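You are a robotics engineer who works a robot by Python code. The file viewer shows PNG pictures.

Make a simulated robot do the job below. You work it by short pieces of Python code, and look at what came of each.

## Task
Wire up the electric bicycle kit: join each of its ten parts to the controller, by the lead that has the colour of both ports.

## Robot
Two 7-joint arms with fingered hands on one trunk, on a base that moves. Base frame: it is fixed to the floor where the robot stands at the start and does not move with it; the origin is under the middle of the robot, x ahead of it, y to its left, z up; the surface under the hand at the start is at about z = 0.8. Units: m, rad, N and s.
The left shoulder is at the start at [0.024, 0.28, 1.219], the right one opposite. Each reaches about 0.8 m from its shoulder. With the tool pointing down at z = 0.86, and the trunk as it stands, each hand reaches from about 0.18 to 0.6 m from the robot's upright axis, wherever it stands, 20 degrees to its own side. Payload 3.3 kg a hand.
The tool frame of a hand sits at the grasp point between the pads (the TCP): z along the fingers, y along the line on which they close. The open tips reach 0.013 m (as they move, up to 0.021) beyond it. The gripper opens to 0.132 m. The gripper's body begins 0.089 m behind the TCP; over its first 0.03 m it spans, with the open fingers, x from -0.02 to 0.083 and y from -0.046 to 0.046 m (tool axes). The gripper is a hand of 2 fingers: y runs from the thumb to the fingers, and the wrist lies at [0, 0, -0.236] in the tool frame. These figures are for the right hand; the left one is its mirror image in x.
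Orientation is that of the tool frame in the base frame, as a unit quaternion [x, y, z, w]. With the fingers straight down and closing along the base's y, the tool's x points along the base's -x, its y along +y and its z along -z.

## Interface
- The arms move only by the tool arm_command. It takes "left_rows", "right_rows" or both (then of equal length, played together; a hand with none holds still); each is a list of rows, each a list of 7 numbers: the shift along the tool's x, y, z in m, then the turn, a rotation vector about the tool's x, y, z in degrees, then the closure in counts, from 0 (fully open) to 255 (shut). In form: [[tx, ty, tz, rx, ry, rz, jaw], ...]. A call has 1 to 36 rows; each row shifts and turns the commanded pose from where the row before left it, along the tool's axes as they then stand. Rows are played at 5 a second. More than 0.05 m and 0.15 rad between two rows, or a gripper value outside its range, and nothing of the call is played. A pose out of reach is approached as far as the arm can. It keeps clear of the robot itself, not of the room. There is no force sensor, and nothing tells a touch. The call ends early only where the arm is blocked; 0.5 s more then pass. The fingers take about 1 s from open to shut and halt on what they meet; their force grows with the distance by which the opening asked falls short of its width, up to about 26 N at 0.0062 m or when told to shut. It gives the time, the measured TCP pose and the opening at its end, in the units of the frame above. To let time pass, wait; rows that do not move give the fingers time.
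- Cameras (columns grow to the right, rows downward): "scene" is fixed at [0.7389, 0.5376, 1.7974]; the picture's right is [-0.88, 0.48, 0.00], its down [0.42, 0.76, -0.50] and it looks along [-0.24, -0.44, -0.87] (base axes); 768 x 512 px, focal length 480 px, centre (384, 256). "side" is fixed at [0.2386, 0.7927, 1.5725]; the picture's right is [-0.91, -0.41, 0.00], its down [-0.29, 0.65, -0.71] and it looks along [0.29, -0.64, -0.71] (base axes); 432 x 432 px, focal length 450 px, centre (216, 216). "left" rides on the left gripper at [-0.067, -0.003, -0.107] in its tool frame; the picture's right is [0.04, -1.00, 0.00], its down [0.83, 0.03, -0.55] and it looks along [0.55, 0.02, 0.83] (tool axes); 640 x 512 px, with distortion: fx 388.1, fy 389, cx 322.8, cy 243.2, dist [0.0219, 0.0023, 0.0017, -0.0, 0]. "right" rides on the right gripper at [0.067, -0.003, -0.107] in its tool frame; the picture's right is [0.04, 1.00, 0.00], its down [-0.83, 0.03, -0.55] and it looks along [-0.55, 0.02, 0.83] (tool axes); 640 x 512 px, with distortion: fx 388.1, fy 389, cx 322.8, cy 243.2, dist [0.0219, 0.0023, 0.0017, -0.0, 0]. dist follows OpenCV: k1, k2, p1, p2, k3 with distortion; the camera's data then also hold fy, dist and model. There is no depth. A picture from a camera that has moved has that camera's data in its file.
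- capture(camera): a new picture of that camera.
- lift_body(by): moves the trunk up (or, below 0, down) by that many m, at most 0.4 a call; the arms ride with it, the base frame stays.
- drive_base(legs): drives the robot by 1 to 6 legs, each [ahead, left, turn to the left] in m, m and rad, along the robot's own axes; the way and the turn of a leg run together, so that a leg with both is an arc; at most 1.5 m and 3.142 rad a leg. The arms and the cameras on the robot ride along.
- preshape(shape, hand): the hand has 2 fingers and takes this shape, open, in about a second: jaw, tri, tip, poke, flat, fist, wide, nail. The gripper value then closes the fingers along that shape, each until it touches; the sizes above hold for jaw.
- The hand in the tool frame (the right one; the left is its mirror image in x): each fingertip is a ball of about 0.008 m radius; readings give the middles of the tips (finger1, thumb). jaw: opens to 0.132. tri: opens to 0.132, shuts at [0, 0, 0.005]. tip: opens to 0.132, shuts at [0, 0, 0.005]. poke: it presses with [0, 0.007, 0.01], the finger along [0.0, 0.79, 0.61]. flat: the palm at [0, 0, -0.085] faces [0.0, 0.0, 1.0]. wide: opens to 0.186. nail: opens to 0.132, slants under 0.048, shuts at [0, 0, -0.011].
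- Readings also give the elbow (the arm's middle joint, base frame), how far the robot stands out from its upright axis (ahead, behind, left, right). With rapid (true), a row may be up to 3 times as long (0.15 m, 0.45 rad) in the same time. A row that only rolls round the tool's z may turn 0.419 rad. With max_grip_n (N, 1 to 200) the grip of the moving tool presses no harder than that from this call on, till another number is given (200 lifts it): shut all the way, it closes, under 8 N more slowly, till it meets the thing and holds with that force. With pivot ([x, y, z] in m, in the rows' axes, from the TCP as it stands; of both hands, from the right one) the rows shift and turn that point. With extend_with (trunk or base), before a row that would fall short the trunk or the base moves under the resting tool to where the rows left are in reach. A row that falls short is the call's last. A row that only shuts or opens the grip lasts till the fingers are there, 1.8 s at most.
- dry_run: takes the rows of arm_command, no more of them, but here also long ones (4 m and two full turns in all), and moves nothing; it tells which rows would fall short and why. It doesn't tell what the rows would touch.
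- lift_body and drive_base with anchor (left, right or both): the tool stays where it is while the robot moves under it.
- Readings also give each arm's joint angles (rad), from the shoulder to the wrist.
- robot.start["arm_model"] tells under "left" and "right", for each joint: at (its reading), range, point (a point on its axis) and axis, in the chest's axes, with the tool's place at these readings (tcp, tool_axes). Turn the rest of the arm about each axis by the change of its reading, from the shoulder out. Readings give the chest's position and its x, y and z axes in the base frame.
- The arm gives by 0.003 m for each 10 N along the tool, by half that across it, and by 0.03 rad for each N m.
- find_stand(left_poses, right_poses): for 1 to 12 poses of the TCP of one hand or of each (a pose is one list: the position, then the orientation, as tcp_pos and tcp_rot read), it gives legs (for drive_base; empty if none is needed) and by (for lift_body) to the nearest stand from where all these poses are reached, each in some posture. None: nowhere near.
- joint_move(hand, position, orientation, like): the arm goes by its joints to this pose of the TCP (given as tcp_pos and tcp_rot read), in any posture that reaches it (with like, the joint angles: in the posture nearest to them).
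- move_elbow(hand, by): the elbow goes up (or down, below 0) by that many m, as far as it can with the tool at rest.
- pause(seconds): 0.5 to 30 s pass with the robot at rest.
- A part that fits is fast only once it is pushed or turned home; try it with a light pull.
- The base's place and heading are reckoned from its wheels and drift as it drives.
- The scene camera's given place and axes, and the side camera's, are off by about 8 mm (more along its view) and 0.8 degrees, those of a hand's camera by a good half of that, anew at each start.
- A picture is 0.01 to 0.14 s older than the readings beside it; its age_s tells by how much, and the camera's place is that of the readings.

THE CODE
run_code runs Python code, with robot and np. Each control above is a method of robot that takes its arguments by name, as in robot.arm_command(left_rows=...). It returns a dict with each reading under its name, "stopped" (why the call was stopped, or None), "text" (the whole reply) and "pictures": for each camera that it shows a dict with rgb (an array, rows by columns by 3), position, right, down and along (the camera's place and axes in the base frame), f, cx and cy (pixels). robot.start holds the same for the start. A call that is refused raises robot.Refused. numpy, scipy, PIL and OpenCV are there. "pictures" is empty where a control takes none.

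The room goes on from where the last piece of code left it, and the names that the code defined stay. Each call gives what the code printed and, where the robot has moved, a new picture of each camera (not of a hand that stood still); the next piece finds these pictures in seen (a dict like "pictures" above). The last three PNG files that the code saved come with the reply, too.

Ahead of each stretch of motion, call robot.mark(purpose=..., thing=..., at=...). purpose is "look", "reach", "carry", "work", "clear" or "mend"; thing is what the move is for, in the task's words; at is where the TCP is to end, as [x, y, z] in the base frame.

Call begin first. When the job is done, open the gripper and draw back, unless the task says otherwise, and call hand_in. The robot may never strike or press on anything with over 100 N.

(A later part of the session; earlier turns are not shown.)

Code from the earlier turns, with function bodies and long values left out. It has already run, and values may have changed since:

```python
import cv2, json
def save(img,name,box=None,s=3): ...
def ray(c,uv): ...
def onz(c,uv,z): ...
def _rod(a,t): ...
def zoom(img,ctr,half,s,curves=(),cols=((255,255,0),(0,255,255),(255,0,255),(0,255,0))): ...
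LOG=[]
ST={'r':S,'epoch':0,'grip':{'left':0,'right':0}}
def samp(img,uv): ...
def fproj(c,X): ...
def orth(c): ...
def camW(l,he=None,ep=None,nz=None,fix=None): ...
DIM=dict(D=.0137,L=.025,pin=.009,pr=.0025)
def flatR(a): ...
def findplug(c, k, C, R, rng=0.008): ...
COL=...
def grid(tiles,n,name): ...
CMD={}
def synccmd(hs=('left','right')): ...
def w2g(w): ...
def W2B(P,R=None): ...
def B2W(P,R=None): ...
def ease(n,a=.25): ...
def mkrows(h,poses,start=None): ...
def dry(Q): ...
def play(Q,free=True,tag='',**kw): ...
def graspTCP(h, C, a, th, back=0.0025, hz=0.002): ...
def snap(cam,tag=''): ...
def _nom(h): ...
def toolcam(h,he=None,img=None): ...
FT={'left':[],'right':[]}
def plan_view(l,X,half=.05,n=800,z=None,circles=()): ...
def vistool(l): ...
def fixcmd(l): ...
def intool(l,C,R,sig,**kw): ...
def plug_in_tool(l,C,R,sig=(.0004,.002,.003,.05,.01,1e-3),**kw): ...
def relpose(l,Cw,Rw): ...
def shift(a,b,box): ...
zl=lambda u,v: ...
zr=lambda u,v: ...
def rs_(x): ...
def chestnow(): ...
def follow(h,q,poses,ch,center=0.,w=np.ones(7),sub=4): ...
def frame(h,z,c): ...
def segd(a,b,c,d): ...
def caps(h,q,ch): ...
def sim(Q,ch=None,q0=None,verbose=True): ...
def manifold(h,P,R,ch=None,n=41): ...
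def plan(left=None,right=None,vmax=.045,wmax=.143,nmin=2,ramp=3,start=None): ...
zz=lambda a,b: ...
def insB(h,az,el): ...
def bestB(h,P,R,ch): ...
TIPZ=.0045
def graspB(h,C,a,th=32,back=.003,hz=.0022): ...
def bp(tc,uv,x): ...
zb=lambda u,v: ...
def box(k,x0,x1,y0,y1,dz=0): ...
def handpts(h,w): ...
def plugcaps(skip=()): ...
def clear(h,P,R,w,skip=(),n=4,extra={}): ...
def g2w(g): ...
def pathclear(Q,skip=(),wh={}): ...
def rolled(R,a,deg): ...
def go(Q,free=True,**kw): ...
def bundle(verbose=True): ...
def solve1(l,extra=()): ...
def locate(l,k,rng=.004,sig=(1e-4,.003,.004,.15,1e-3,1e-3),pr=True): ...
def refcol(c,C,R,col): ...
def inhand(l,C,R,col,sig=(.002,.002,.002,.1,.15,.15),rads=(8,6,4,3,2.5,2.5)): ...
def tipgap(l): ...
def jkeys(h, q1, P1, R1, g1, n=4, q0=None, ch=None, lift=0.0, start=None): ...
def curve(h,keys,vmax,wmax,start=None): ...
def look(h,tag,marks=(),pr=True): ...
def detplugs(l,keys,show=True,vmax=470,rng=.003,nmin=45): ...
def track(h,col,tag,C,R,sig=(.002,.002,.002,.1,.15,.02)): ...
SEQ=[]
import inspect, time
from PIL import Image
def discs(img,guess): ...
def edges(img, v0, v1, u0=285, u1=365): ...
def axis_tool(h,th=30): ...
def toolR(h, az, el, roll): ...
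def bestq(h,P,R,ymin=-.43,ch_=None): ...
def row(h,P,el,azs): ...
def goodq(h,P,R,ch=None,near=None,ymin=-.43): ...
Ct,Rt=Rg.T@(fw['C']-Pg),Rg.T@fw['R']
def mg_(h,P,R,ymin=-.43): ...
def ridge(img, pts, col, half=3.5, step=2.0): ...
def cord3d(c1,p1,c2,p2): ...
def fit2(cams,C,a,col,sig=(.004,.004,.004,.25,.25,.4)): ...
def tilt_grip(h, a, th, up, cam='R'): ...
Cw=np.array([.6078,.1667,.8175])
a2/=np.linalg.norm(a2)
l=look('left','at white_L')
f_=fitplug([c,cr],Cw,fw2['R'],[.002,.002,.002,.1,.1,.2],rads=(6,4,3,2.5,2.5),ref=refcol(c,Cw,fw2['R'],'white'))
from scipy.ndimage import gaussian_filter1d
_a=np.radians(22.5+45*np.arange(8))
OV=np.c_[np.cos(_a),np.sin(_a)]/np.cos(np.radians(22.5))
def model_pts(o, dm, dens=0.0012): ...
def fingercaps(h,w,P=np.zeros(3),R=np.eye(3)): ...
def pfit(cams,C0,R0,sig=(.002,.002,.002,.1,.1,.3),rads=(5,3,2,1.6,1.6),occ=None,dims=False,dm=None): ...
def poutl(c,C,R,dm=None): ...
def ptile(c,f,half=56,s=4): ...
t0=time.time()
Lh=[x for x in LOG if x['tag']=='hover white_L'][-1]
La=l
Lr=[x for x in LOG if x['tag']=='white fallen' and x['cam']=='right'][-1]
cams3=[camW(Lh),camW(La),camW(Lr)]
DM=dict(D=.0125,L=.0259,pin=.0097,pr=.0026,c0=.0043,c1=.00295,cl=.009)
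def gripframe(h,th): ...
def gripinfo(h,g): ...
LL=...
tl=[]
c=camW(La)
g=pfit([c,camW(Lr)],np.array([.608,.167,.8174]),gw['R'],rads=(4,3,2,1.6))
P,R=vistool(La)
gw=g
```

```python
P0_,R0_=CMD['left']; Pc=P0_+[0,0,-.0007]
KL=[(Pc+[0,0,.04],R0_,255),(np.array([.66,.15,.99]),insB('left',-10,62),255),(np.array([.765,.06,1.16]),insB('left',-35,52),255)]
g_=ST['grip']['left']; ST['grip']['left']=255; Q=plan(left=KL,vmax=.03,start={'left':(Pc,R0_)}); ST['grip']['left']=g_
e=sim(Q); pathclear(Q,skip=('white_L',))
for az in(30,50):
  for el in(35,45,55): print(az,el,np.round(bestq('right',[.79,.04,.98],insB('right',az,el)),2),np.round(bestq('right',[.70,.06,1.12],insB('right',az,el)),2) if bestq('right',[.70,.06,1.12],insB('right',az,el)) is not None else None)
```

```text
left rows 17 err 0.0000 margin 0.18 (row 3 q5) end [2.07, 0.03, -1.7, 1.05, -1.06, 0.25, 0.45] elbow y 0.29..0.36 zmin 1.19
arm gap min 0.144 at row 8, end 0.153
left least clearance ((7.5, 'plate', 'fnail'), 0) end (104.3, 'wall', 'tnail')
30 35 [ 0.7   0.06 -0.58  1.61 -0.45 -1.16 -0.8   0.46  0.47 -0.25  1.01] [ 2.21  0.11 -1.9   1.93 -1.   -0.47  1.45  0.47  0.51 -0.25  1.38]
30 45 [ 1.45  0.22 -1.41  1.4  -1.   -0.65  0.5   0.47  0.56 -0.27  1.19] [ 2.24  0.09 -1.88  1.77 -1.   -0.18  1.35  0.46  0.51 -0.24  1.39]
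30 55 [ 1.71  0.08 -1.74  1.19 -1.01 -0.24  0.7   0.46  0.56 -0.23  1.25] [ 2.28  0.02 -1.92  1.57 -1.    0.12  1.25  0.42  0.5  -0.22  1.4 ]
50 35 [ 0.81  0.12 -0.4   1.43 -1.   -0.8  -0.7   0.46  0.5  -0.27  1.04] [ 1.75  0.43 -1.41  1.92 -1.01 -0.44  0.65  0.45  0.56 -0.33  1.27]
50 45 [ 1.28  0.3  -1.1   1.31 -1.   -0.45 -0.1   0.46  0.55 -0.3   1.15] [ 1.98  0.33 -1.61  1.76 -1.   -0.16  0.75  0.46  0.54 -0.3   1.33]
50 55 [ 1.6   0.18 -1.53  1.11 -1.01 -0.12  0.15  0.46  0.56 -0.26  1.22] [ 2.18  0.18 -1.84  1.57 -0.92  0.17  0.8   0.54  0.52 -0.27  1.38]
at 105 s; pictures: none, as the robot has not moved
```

```python
def hold(h,tag,C,R,sig=(.002,.002,.002,.1,.1,.2),w=.008,rads=(5,3,2,1.6)):
    q=snap(h,tag); tc=toolcam(h,img=q['c']['rgb']); g=pfit([tc],C,R,sig,rads=rads,occ=fingercaps(h,w)); g['tc']=tc; g['l']=q
    print(tag.ljust(10),gripinfo(h,g),'w',ST['r'][h+'_width']); SEQ.append(ptile(tc,g,(36,60),3)); return g
SEQ.clear(); Ct,Rt=R.T@(gw['C']-P),R.T@gw['R']
gl=hold('left','open',Ct,Rt,w=.018)
r=play({'left':[(Pc,R0_,255.)]},free=False)
gl=hold('left','shut',gl['C'],gl['R'])
r=play(Q,free=False)
gl=hold('left','raised',gl['C'],gl['R'])
grid(SEQ,3,'a.png'); lr=snap('right','cord'); save(lr['c']['rgb'],'b.png',None,1.5)
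```

```text
open       up -0.6 side 0.5 along -1.2 theta 106.8 yaw 0.4 roll 3.0 (104/130) w 0.0185
left meas-cmd mm [-0.7  1.9  1.8] mrad [ 0.3 -2.4 -4.7] w 0.0092 q [1.48, 0.2, -1.91, 1.74, -1.18, -0.53, 1.52]
shut       up 0.9 side 1.9 along -0.2 theta 106.2 yaw 1.1 roll 3.9 (78/110) w 0.0092
left meas-cmd mm [-0.7 -0.7  1.9] mrad [-0.7 -7.2  1.4] w 0.0092 q [2.11, 0.04, -1.75, 1.12, -1.01, 0.26, 0.52]
raised     up 0.8 side 1.9 along -0.2 theta 107.6 yaw 1.1 roll 3.5 (87/114) w 0.0092
at 111 s; pictures: scene, left, side, a.png, b.png
```

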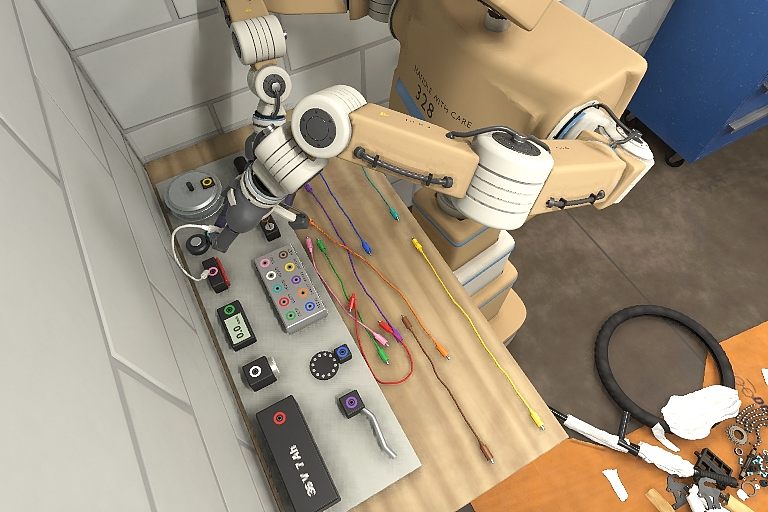

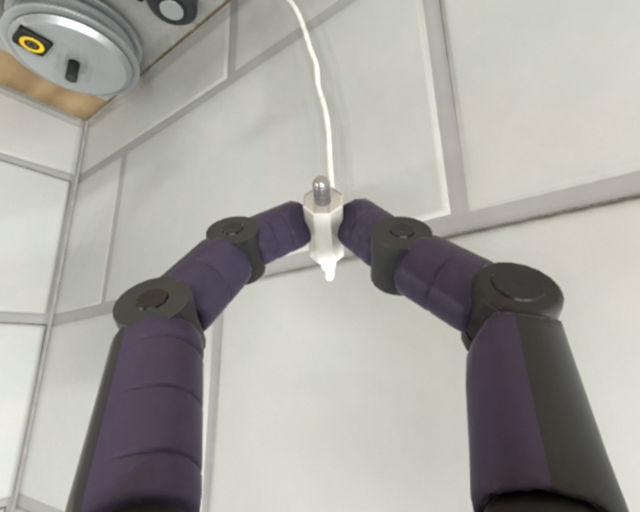

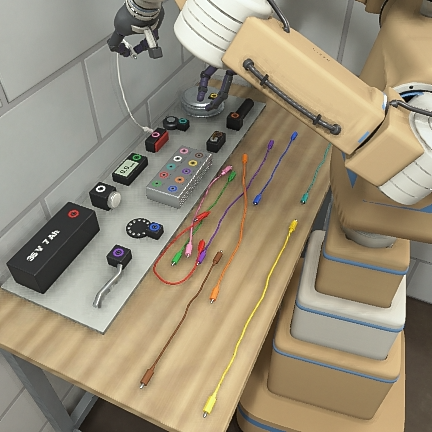

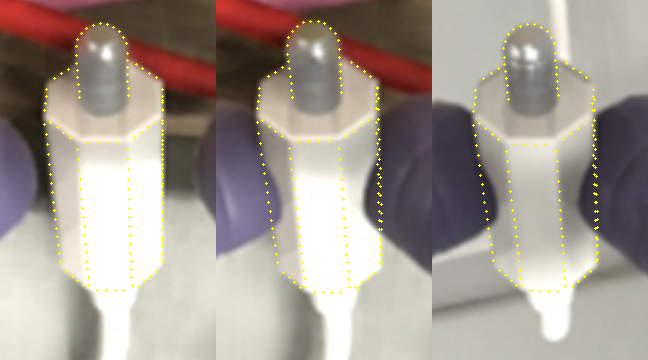

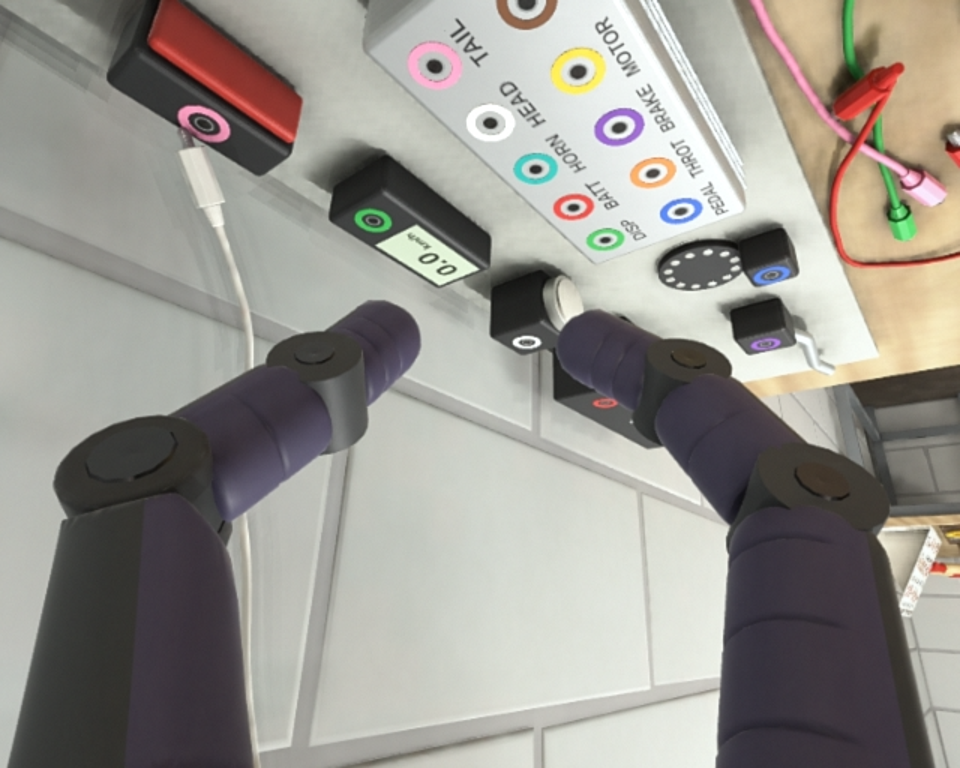

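```python
def cordness(img,col):
    im=img.astype(np.float32)
    if col=='white':
        g=im.min(2); o=np.max([cv2.GaussianBlur(g,(0,0),s)-cv2.GaussianBlur(g,(0,0),2.5*s) for s in(.8,1.6,3)],0); return np.clip(o/12,0,1)*(np.ptp(im,axis=2)<45)*(g>120)
    ch_=im/(im.sum(2,keepdims=True)+20); ch_=ch_-ch_.mean(2,keepdims=True); u=np.array(COL[col],float); u=u/u.sum()-1/3; n=np.linalg.norm(u); u/=n; a=ch_@u; b=np.linalg.norm(ch_-a[...,None]*u,axis=2)
    return np.clip((a-2.5*b)/(.6*n),0,1)
def findcord(ls,col,X,half=.06,zs=None):
    cs_=[camW(l) for l in ls]; ms=[cv2.GaussianBlur(cordness(c['rgb'],col).astype(np.float32),(0,0),.9 if c['rgb'].shape[1]!=640 else 2)[...,None] for c in cs_]; g=np.arange(-half,half,.0012); out=[]
    for z in (zs if zs is not None else [X[2]]):
        G=np.stack(np.meshgrid(X[0]+g,X[1]+g,[z]),-1).reshape(-1,3); s=0
        for c,m in zip(cs_,ms):
            u=fproj(c,G); ok=(u[:,0]>1)&(u[:,0]<m.shape[1]-2)&(u[:,1]>1)&(u[:,1]<m.shape[0]-2); v=sum(samp(np.repeat(m,3,2),fproj(c,G+[0,0,dz]))[:,0] for dz in(-.004,0,.004))/3; s=s+np.sqrt(np.maximum(v,0)*ok)
        i=np.argmax(s); out.append([*G[i],s[i]])
    return np.array(out)
def marks(l,pts,name=None,s=1.5):
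    c=camW(l); t=zoom(c['rgb'],(c['rgb'].shape[1]/2,c['rgb'].shape[0]/2),(c['rgb'].shape[1]/2,c['rgb'].shape[0]/2),s)
    for u in fproj(c,np.array(pts)): cv2.circle(t,(int(u[0]*s),int(u[1]*s)),5,(255,0,255),1)
    if name: Image.fromarray(t).save(name)
    return t
Q=plan(left=[(np.array([.70,.06,1.15]),CMD['left'][1],255)],right=[(np.array([.715,-.065,1.0]),insB('right',40,50),w2g(.05))],vmax=.02); sim(Q)
r=play(Q,free=True); gl=hold('left','back',gl['C'],gl['R'])
ls=[look('right','cord'),snap('side','cord'),snap('scene','cord'),gl['l']]
cw=findcord(ls,'white',[.79,0,1.],.07,np.arange(.9,1.13,.02)); print(np.round(cw,3))
marks(ls[0],cw[:,:3],'a.png'); marks(ls[1],cw[:,:3],'b.png',2)
```

```text
left rows 6 err 0.0000 margin 0.38 (row 5 q5) end [2.1, 0.19, -1.64, 1.52, -1.08, 0.09, 0.72] elbow y 0.30..0.34 zmin 1.36
right rows 6 err 0.0000 margin 0.24 (row 0 q5) end [1.57, 0.64, -1.46, 1.95, -1.12, -0.43, 0.63] elbow y -0.40..-0.39 zmin 1.22
arm gap min 0.120 at row 5, end 0.120
left meas-cmd mm [-1.6  0.8  0.6] mrad [ 2.2 -0.2 -7.2] w 0.0092 q [2.12, 0.2, -1.64, 1.55, -1.08, 0.1, 0.73]
right meas-cmd mm [0.8 0.9 0. ] mrad [-0.4 -4.1  4.9] w 0.0488 q [1.56, 0.64, -1.44, 1.96, -1.14, -0.44, 0.64]
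back       up 0.6 side 1.9 along -0.5 theta 108.0 yaw 1.2 roll 3.3 (86/113) w 0.0092
right marks ['c_orange', 'c_blue', 'c_teal', 'c_red', 'c_green', 'p_green', 'p_white'] [] err 0.44 nz [-1.8 -0.7  0.1 -0.3  0.6 -1.2]
[[ 0.778  0.058  0.9    2.994]
 [ 0.772  0.055  0.92   2.931]
 [ 0.799 -0.024  0.94   3.282]
 [ 0.793 -0.018  0.96   3.285]
 [ 0.79  -0.017  0.98   3.461]
 [ 0.781 -0.009  1.     3.335]
 [ 0.78  -0.005  1.02   3.234]
 [ 0.776 -0.     1.04   3.338]
 [ 0.853 -0.065  1.06   3.397]
 [ 0.851 -0.058  1.08   3.492]
 [ 0.85  -0.051  1.1    3.344]
 [ 0.848 -0.016  1.12   2.878]]
at 114 s; pictures: scene, right, left, side, a.png, b.png
```

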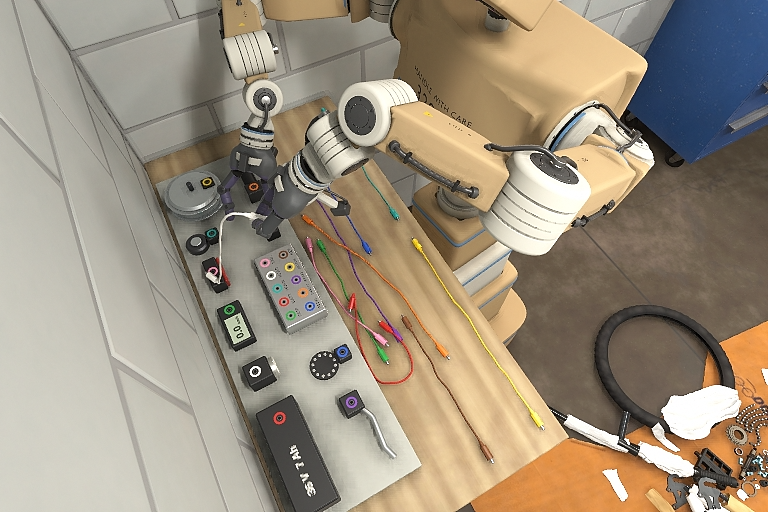

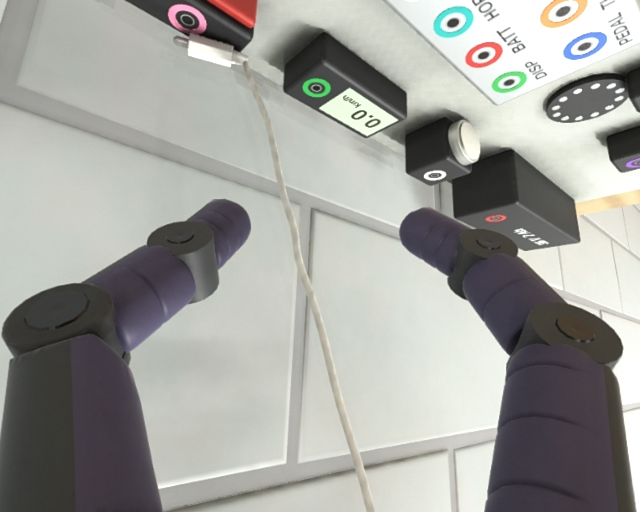

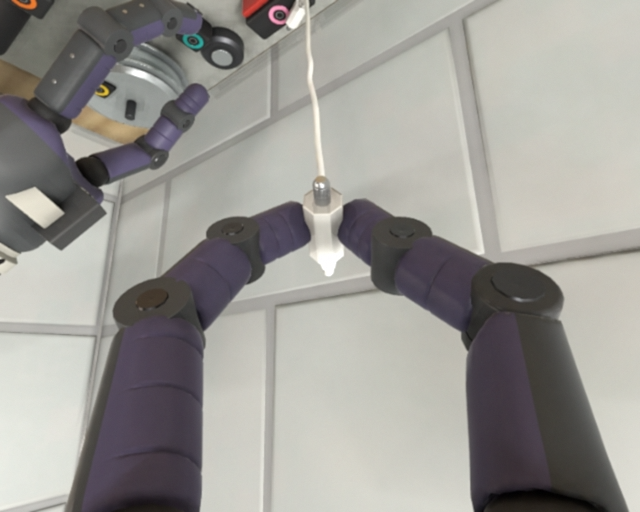

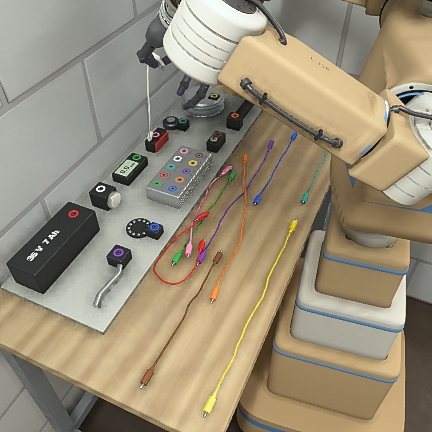

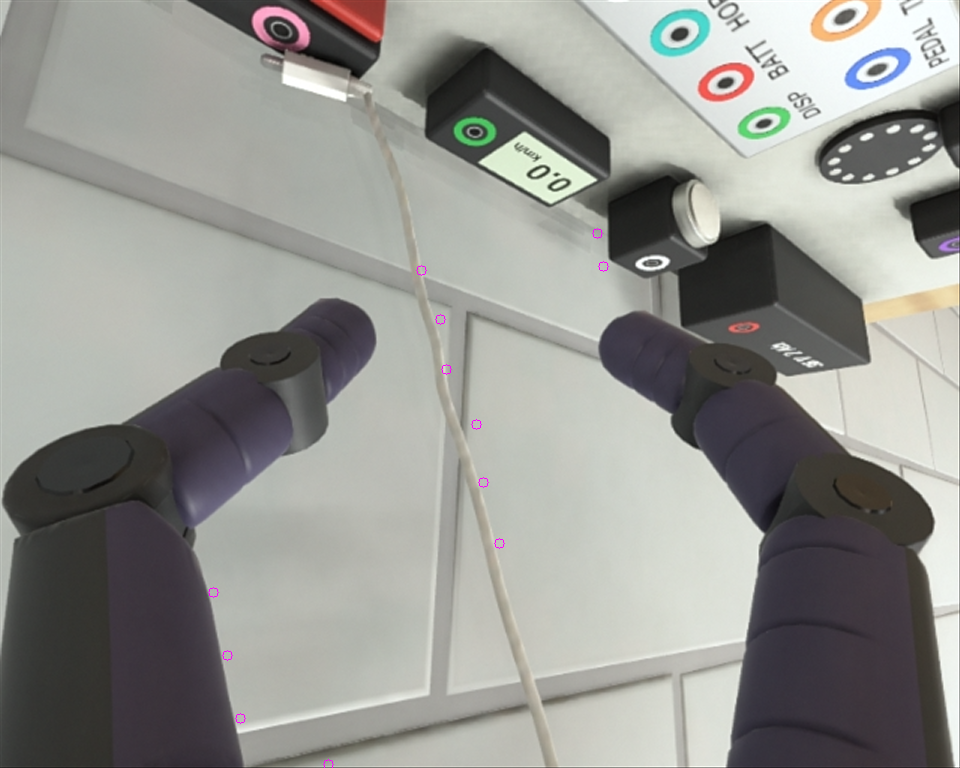

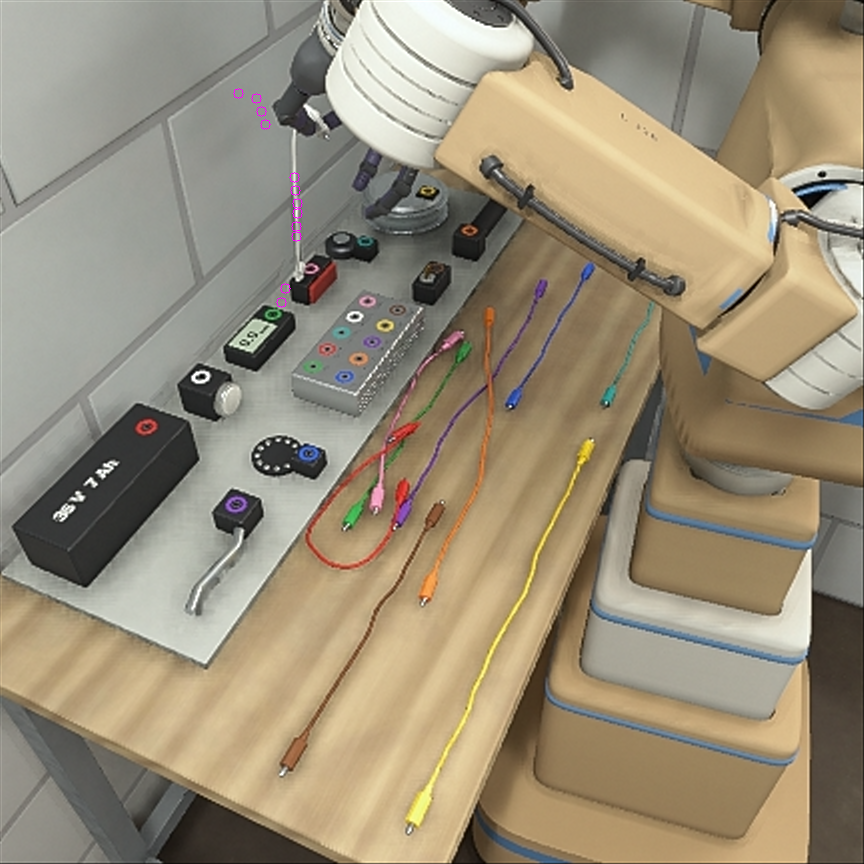

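```python
Rr=insB('right',40,50); X=np.array([.792,-.020,.975]); Pr=X+Rr[:,2]*(.026-TIPZ)
robot.mark(purpose='mend',thing='white lead',at=Pr.tolist())
Q=plan(right=[(Pr-.05*np.array([.766,.643,0])+[0,0,.018],Rr,w2g(.045)),(Pr,Rr,w2g(.04))],vmax=.025); sim(Q); pathclear(Q)
r=play(Q); l1=snap('right','ring open')
r=play({'right':[(*CMD['right'],255.)]},free=False); l2=snap('right','ring shut')
gl=hold('left','ringed',gl['C'],gl['R'])
grid([l1['c']['rgb'],l2['c']['rgb']],2,'a.png')
```

```text
right rows 8 err 0.0000 margin 0.34 (row 0 q5) end [1.48, 0.37, -1.49, 1.36, -0.92, -0.35, 0.26] elbow y -0.39..-0.32 zmin 1.19
arm gap min 0.093 at row 7, end 0.093
right least clearance ((53.5, 'wall', 'tnail'), 7) end (53.5, 'wall', 'tnail')
right meas-cmd mm [0.2 1.  0.5] mrad [-1.1 -1.6 -1.5] w 0.0397 q [1.48, 0.38, -1.49, 1.38, -0.92, -0.37, 0.28]
right meas-cmd mm [0.1 0.6 0.4] mrad [-0.8 -1.2 -1.1] w 0.0 q [1.48, 0.38, -1.49, 1.39, -0.92, -0.37, 0.28]
ringed     up 0.6 side 1.9 along -0.4 theta 108.2 yaw 1.1 roll 3.2 (86/114) w 0.0092
at 119 s; pictures: scene, right, side, a.png
```

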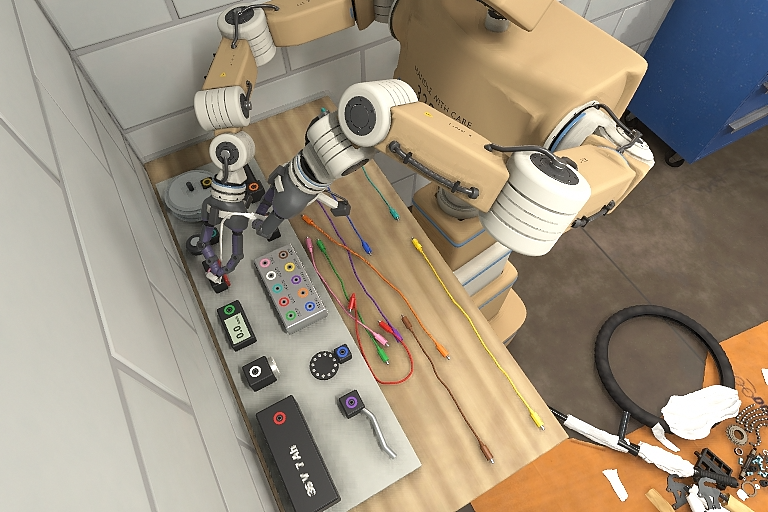

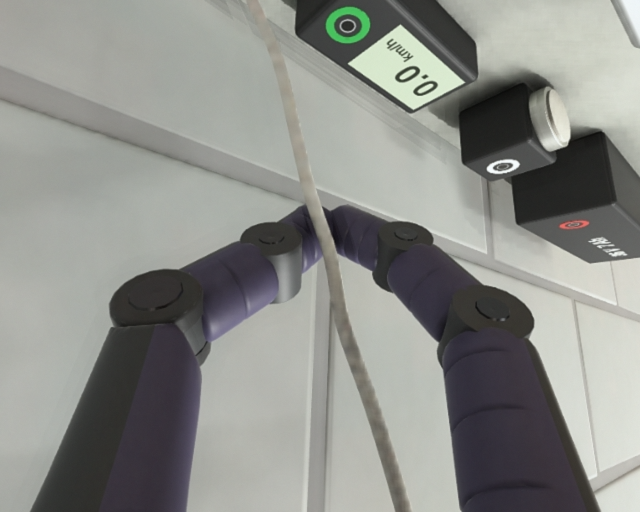

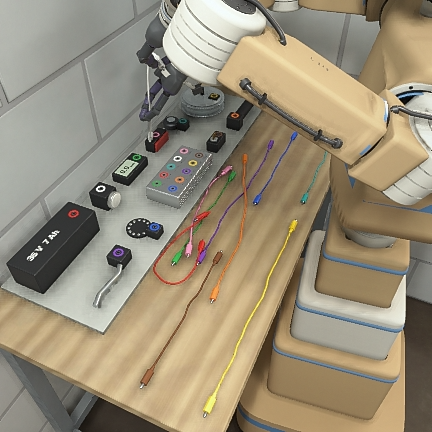

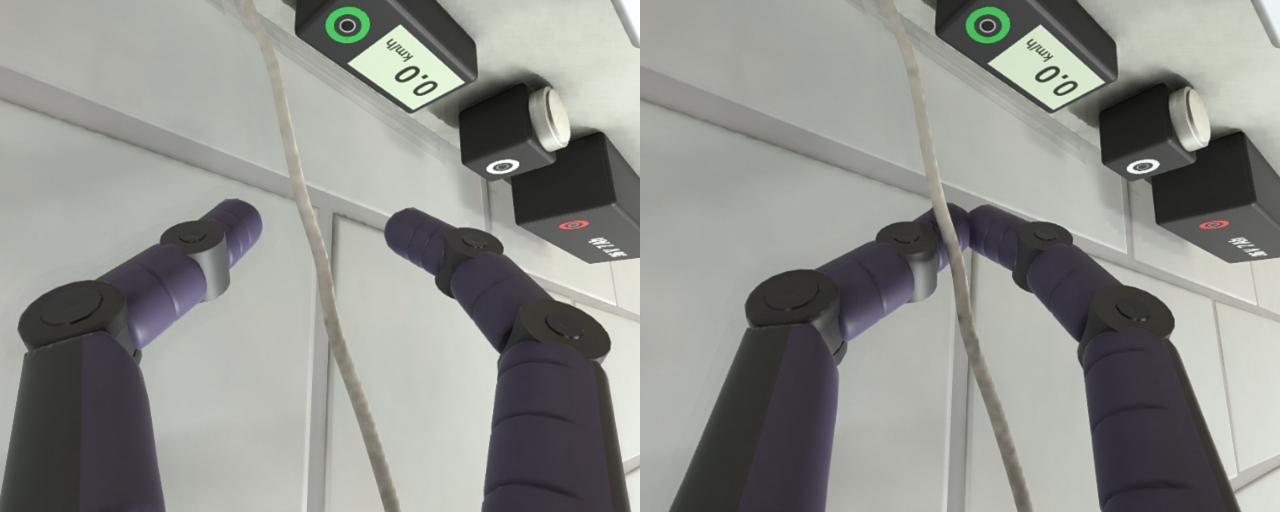

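```python
KR=[(np.array([.785,-.005,1.04]),insB('right',42,52),255),(np.array([.74,.02,1.18]),insB('right',45,55),255)]
KL=[(np.array([.69,.125,1.08]),insB('left',-38,54),255),(np.array([.705,.10,.985]),insB('left',-40,55),255)]
Q=plan(left=KL,right=KR,vmax=.025); sim(Q)
print([round(float(np.linalg.norm(a[0]-b[0])),3) for a,b in zip(Q['left'],Q['right'])])
robot.mark(purpose='carry',thing='white lead',at=[.74,.02,1.18])
r=play(Q); gl=hold('left','lowered',gl['C'],gl['R'])
```

```text
left rows 12 err 0.0000 margin 0.39 (row 0 q5) end [1.73, 0.33, -1.73, 1.6, -0.9, -0.14, 0.43] elbow y 0.35..0.41 zmin 1.26
right rows 12 err 0.0000 margin 0.16 (row 8 q5) end [2.1, 0.21, -1.55, 1.29, -1.28, 0.16, 0.55] elbow y -0.32..-0.27 zmin 1.20
arm gap min 0.086 at row 4, end 0.114
[0.223, 0.211, 0.194, 0.177, 0.164, 0.153, 0.149, 0.156, 0.171, 0.19, 0.206, 0.214]
left meas-cmd mm [0.6 0.9 0.6] mrad [ 2.9 -0.  -3. ] w 0.0 q [1.79, 0.31, -1.81, 1.62, -0.84, -0.11, 0.48]
right meas-cmd mm [1.1 2.7 2.2] mrad [-0.5 -0.7  1.8] w 0.0 q [2.12, 0.22, -1.57, 1.31, -1.26, 0.18, 0.57]
lowered    up 0.9 side 1.7 along -0.9 theta 109.8 yaw -0.0 roll 3.3 (12/27) w 0.0
at 123 s; pictures: scene, right, left, side
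```

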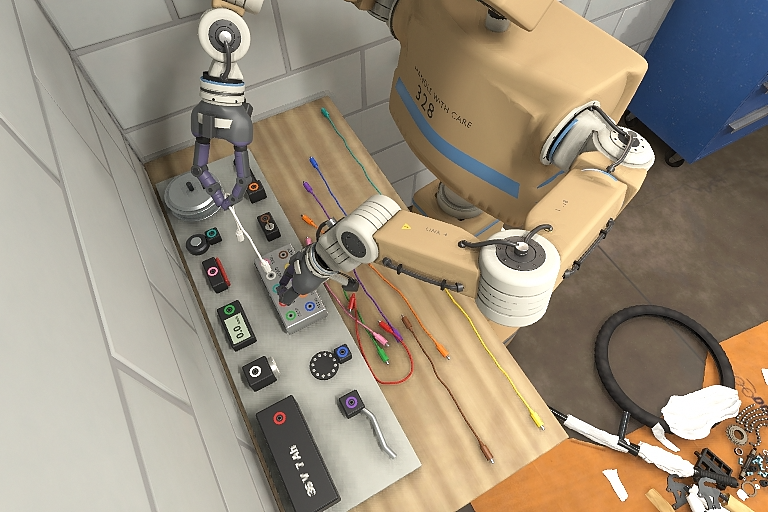

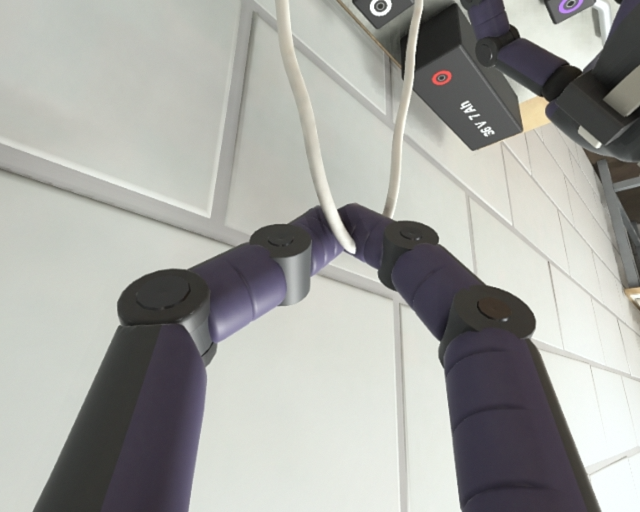

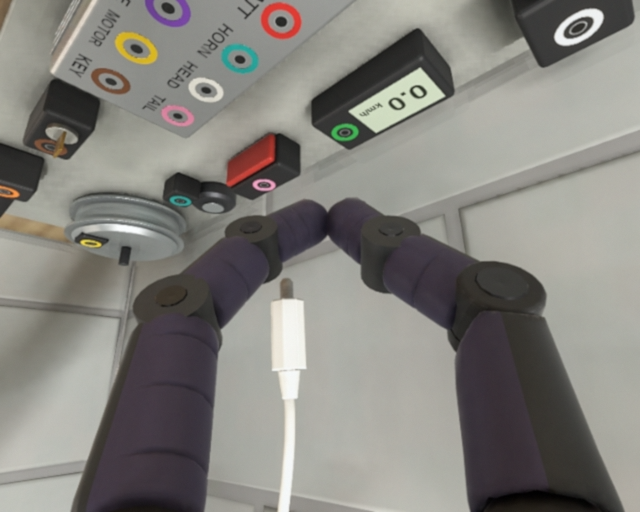

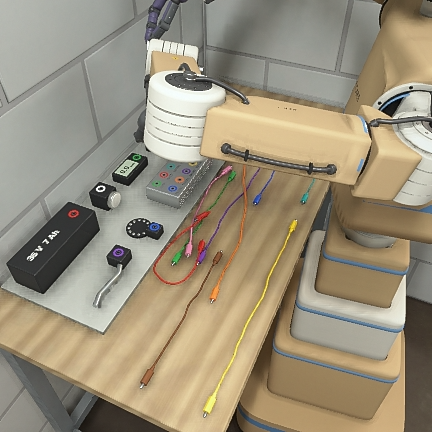

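```python
def vframe(a,toward):
    a=np.array(a,float)/np.linalg.norm(a); u=np.array(toward,float); u=u-a*(u@a); u/=np.linalg.norm(u); return np.array([u,np.cross(a,u),a]).T
def dangle(l,uv,length_px,occ=None,a=(0,0,-1)):
    c=camW(l); o,v=ray(c,uv); dep=c['f']*DM['L']/length_px*np.sqrt(1-(v@a)**2)/(v@c['along']); C=o+v*dep; best=None
    for ro in(0,15,30):
        R=vframe(a,-v)@_rod(np.array([0,0,1.]),np.radians(ro)); g=pfit([c],C,R,(.008,.004,.004,.2,.15,.15),rads=(8,6,4,3,2,1.6),occ=occ)
        if best is None or g['good']>best['good']: best=g
    best['c']=c; return best
tl=[]
for i in range(3):
    l=look('left','dangle',pr=i==0); g=dangle(l,(288,335),73); print(np.round(g['C'],4),np.round(g['R'][:,2],3),g['good'],g['n']); tl.append(ptile(g['c'],g,(50,80),3))
ls_=snap('scene','dangle'); cs=camW(ls_); print(fproj(cs,g['C']))
for z in(.94,.96,.98,1.0,1.02,1.04): print(z,np.round(onz(cs,(240,235),z),3),np.round(onz(cs,(268,268),z),3))
tl.append(zoom(cs['rgb'],(250,240),(50,80),3)); grid(tl,4,'a.png')
```

```text
left marks ['c_brown', 'c_yellow', 'c_pink', 'c_white', 'c_teal', 'c_red', 'p_yellow', 'p_teal', 'p_pink', 'p_green', 'p_white'] [] err 0.43 nz [ 0.2 -0.1  1.  -0.4 -2.4 -1.7]
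[0.728  0.0525 1.0132] [ 0.019 -0.104 -0.994] 92 121
[0.7309 0.0492 1.0121] [ 0.006 -0.091 -0.996] 103 136
[0.7309 0.0491 1.0121] [ 0.005 -0.089 -0.996] 101 138
[256.86860472 262.85839467]
0.94 [ 0.737 -0.076  0.94 ] [0.715 0.025 0.94 ]
0.96 [ 0.737 -0.061  0.96 ] [0.716 0.038 0.96 ]
0.98 [ 0.737 -0.047  0.98 ] [0.716 0.05  0.98 ]
1.0 [ 0.737 -0.032  1.   ] [0.717 0.062 1.   ]
1.02 [ 0.737 -0.018  1.02 ] [0.717 0.074 1.02 ]
1.04 [ 0.737 -0.003  1.04 ] [0.718 0.086 1.04 ]
at 124 s; pictures: a.png
```

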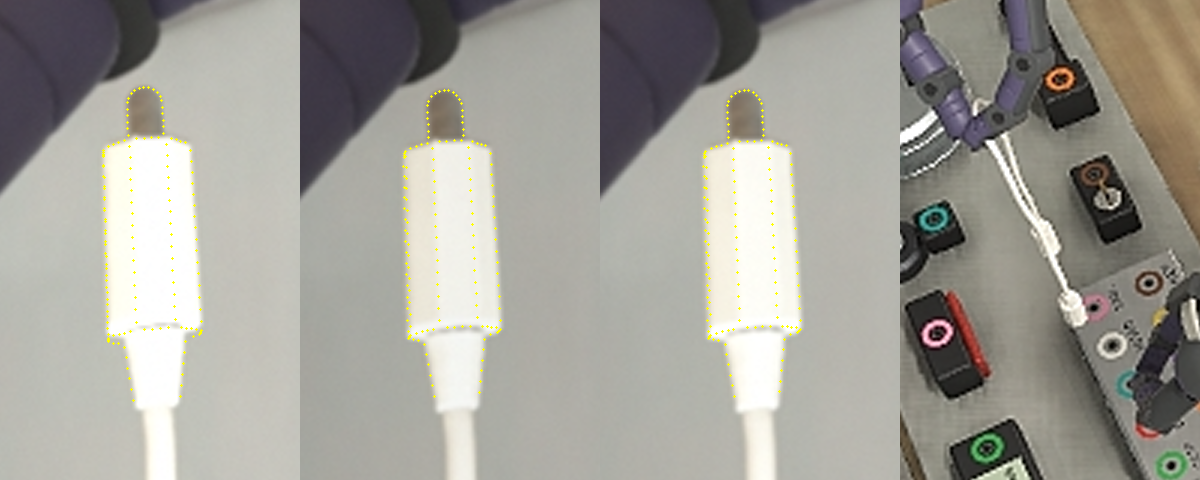

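```python
def airpose(h,C,Rp,az,th=32,back=.003,snapflat=True):
    a=Rp[:,2]; d=np.array([np.cos(np.radians(az)),np.sin(np.radians(az)),0]); d-=a*(d@a); d/=np.linalg.norm(d)
    if snapflat:
        ph=np.arctan2(d@Rp[:,1],d@Rp[:,0]); ph=np.round(ph/(np.pi/4))*np.pi/4; d=Rp[:,0]*np.cos(ph)+Rp[:,1]*np.sin(ph)
    t=np.radians(th); z=a*np.cos(t)+d*np.sin(t); R=frame(h,z,a*np.sin(t)-d*np.cos(t)); return C-a*back-z*TIPZ,R,d
fixcmd(l); Pa,Ra,d=airpose('left',g['C'],g['R'],-40); print(np.round(Pa,4),np.round(d,2),np.degrees(np.arctan2(d[1],d[0])),np.round(Ra[:,2],2))
robot.mark(purpose='reach',thing='white lead',at=Pa.tolist())
Q=plan(left=[(Pa-d*.028,Ra,w2g(.024)),(Pa,Ra,w2g(.024))],vmax=.014); sim(Q)
r=play(Q)
SEQ.clear(); ga=hold('left','around',Ra.T@(g['C']-Pa),Ra.T@g['R'],sig=(.004,.004,.004,.1,.1,.2),w=.024,rads=(9,6,4,3,2,1.6))
ga=hold('left','around2',ga['C'],ga['R'],w=.024); grid(SEQ,2,'a.png')
```

```text
left vis-cmd mm [ 0.7 -0.   0.8] mrad [ 0.6 -2.  -5.4]
[0.7295 0.0516 1.0187] [ 0.6  -0.8   0.07] -53.31152383244738 [ 0.32 -0.5  -0.81]
left rows 8 err 0.0000 margin 0.57 (row 7 q2) end [1.78, 0.17, -1.75, 1.26, -0.84, 0.21, 0.17] elbow y 0.34..0.38 zmin 1.27
arm gap min 0.059 at row 7, end 0.059
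left meas-cmd mm [-0.2 -1.  -0.1] mrad [-6.3  1.   7.2] w 0.0243 q [1.81, 0.18, -1.79, 1.3, -0.79, 0.21, 0.22]
around     up -2.2 side -0.2 along 4.4 theta 31.0 yaw -0.3 roll -1.5 (85/109) w 0.0243
around2    up -2.2 side -0.2 along 4.4 theta 31.0 yaw -0.4 roll -2.2 (85/111) w 0.0243
at 127 s; pictures: scene, left, side, a.png
```

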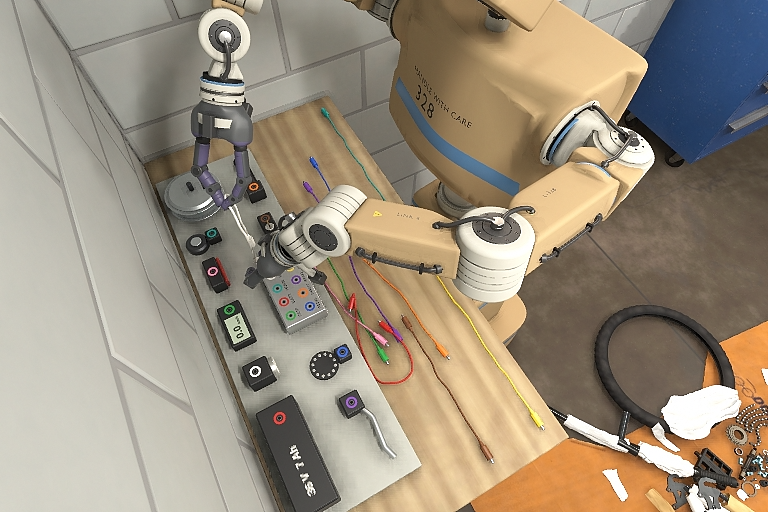

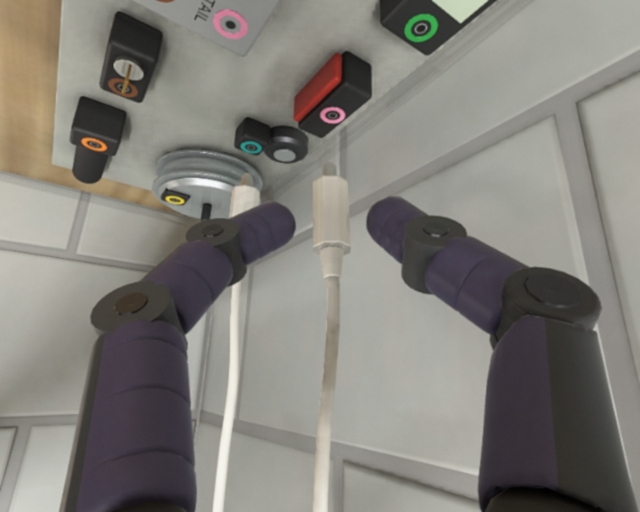

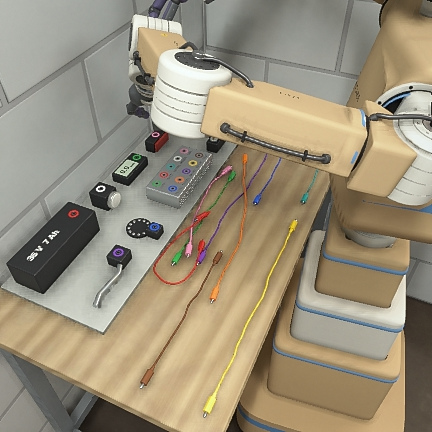

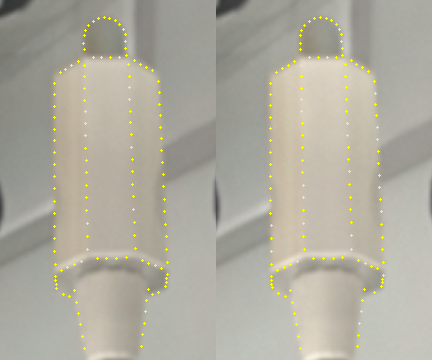

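```python
def centre(h,g,along=.003,up=0.,gain=1.):
    a_=g['R'][:,2]; u=np.cross([0,1.,0],a_)*(1 if h=='right' else -1); u/=np.linalg.norm(u); d=g['C']-[0,0,TIPZ]-a_*along-u*up
    P,R=CMD[h]; return P+gain*(R@d),R
P,R=centre('left',ga)
r=play({'left':[(P,R,w2g(.02))]},free=False)
ga=hold('left','centred',ga['C']-R.T@(P-Pa)*0,ga['R'],sig=(.003,.003,.003,.1,.1,.2),w=.02,rads=(7,5,3,2,1.6))
a_=ga['R'][:,2]; u=-np.cross([0,1.,0],a_); up=(ga['C']-[0,0,TIPZ])@u
if abs(up)<.0011:
    r=play({'left':[(P,R,255.)]},free=False); ga=hold('left','shut',ga['C'],ga['R'])
grid(SEQ,4,'a.png')
```

```text
left meas-cmd mm [-0.6 -0.5  0.7] mrad [-5.   0.8  5.8] w 0.0179 q [1.81, 0.17, -1.79, 1.3, -0.79, 0.21, 0.22]
centred    up -1.3 side -1.5 along 2.9 theta 30.8 yaw 1.1 roll -3.8 (89/135) w 0.0179
at 128 s; pictures: scene, left, side, a.png
```

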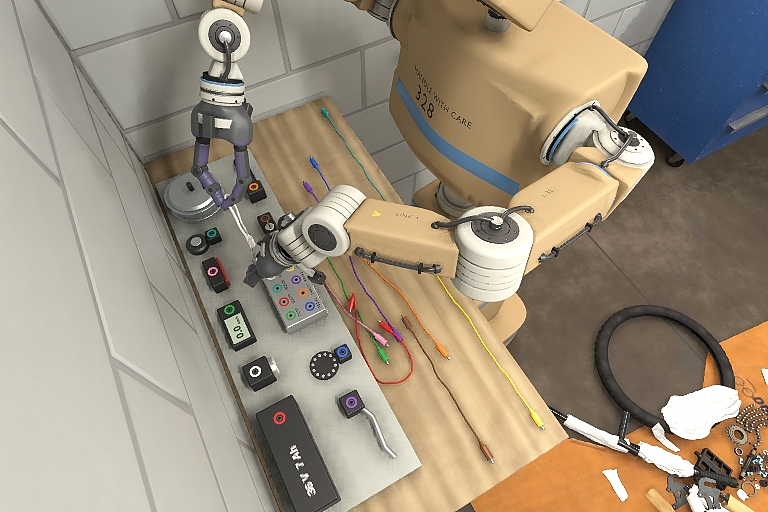

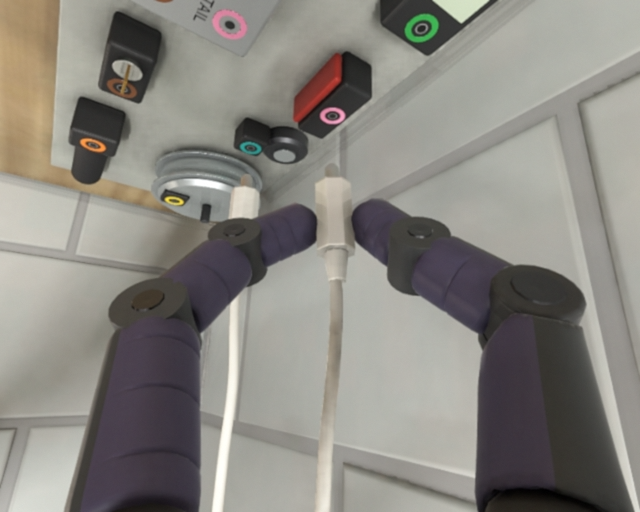

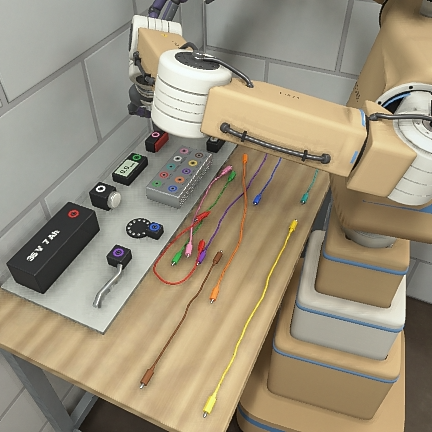

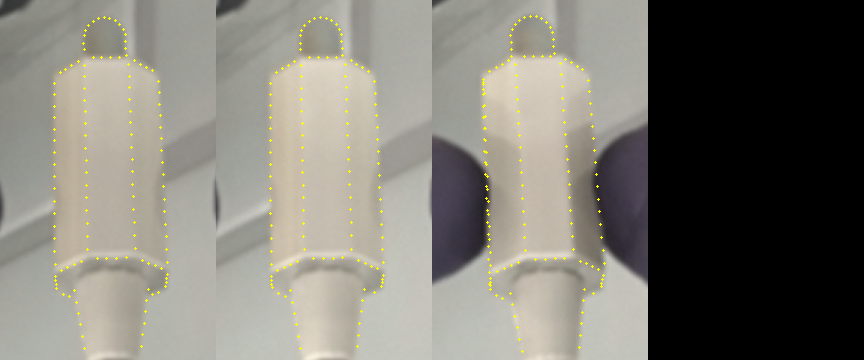

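```python
r=play({'left':[(*CMD['left'],255.)]},free=False); ga=hold('left','shut',ga['C'],ga['R']); print(r['left_fingertips'])
ga=hold('left','shut2',ga['C'],ga['R'])
grid(SEQ[-3:],3,'a.png')
for P_,az in (([.72,0,1.08],45),([.79,.09,1.05],50),([.78,.08,1.05],60)):
    print(P_,np.round(bestq('right',P_,insB('right',az,50)),2))
```

```text
left meas-cmd mm [-0.6 -0.3  0.6] mrad [-5.   0.8  5.8] w 0.0072 q [1.8, 0.17, -1.79, 1.3, -0.79, 0.21, 0.22]
shut       up -1.3 side -1.8 along 2.8 theta 30.0 yaw -2.1 roll -4.4 (30/58) w 0.0072
[[0.0, 0.0121, 0.0048], [0.0, -0.0103, 0.0045]]
shut2      up -1.2 side -1.8 along 2.4 theta 26.7 yaw -2.2 roll -4.8 (35/57) w 0.0072
[0.72, 0, 1.08] [ 1.96  0.43 -1.7   1.8  -1.   -0.14  0.75  0.46  0.54 -0.34  1.32]
[0.79, 0.09, 1.05] [ 1.73  0.08 -1.54  1.06 -1.   -0.08  0.25  0.47  0.56 -0.23  1.26]
[0.78, 0.08, 1.05] [ 1.7   0.15 -1.49  1.08 -1.01  0.02  0.05  0.46  0.56 -0.25  1.26]
at 129 s; pictures: scene, left, side, a.png
```

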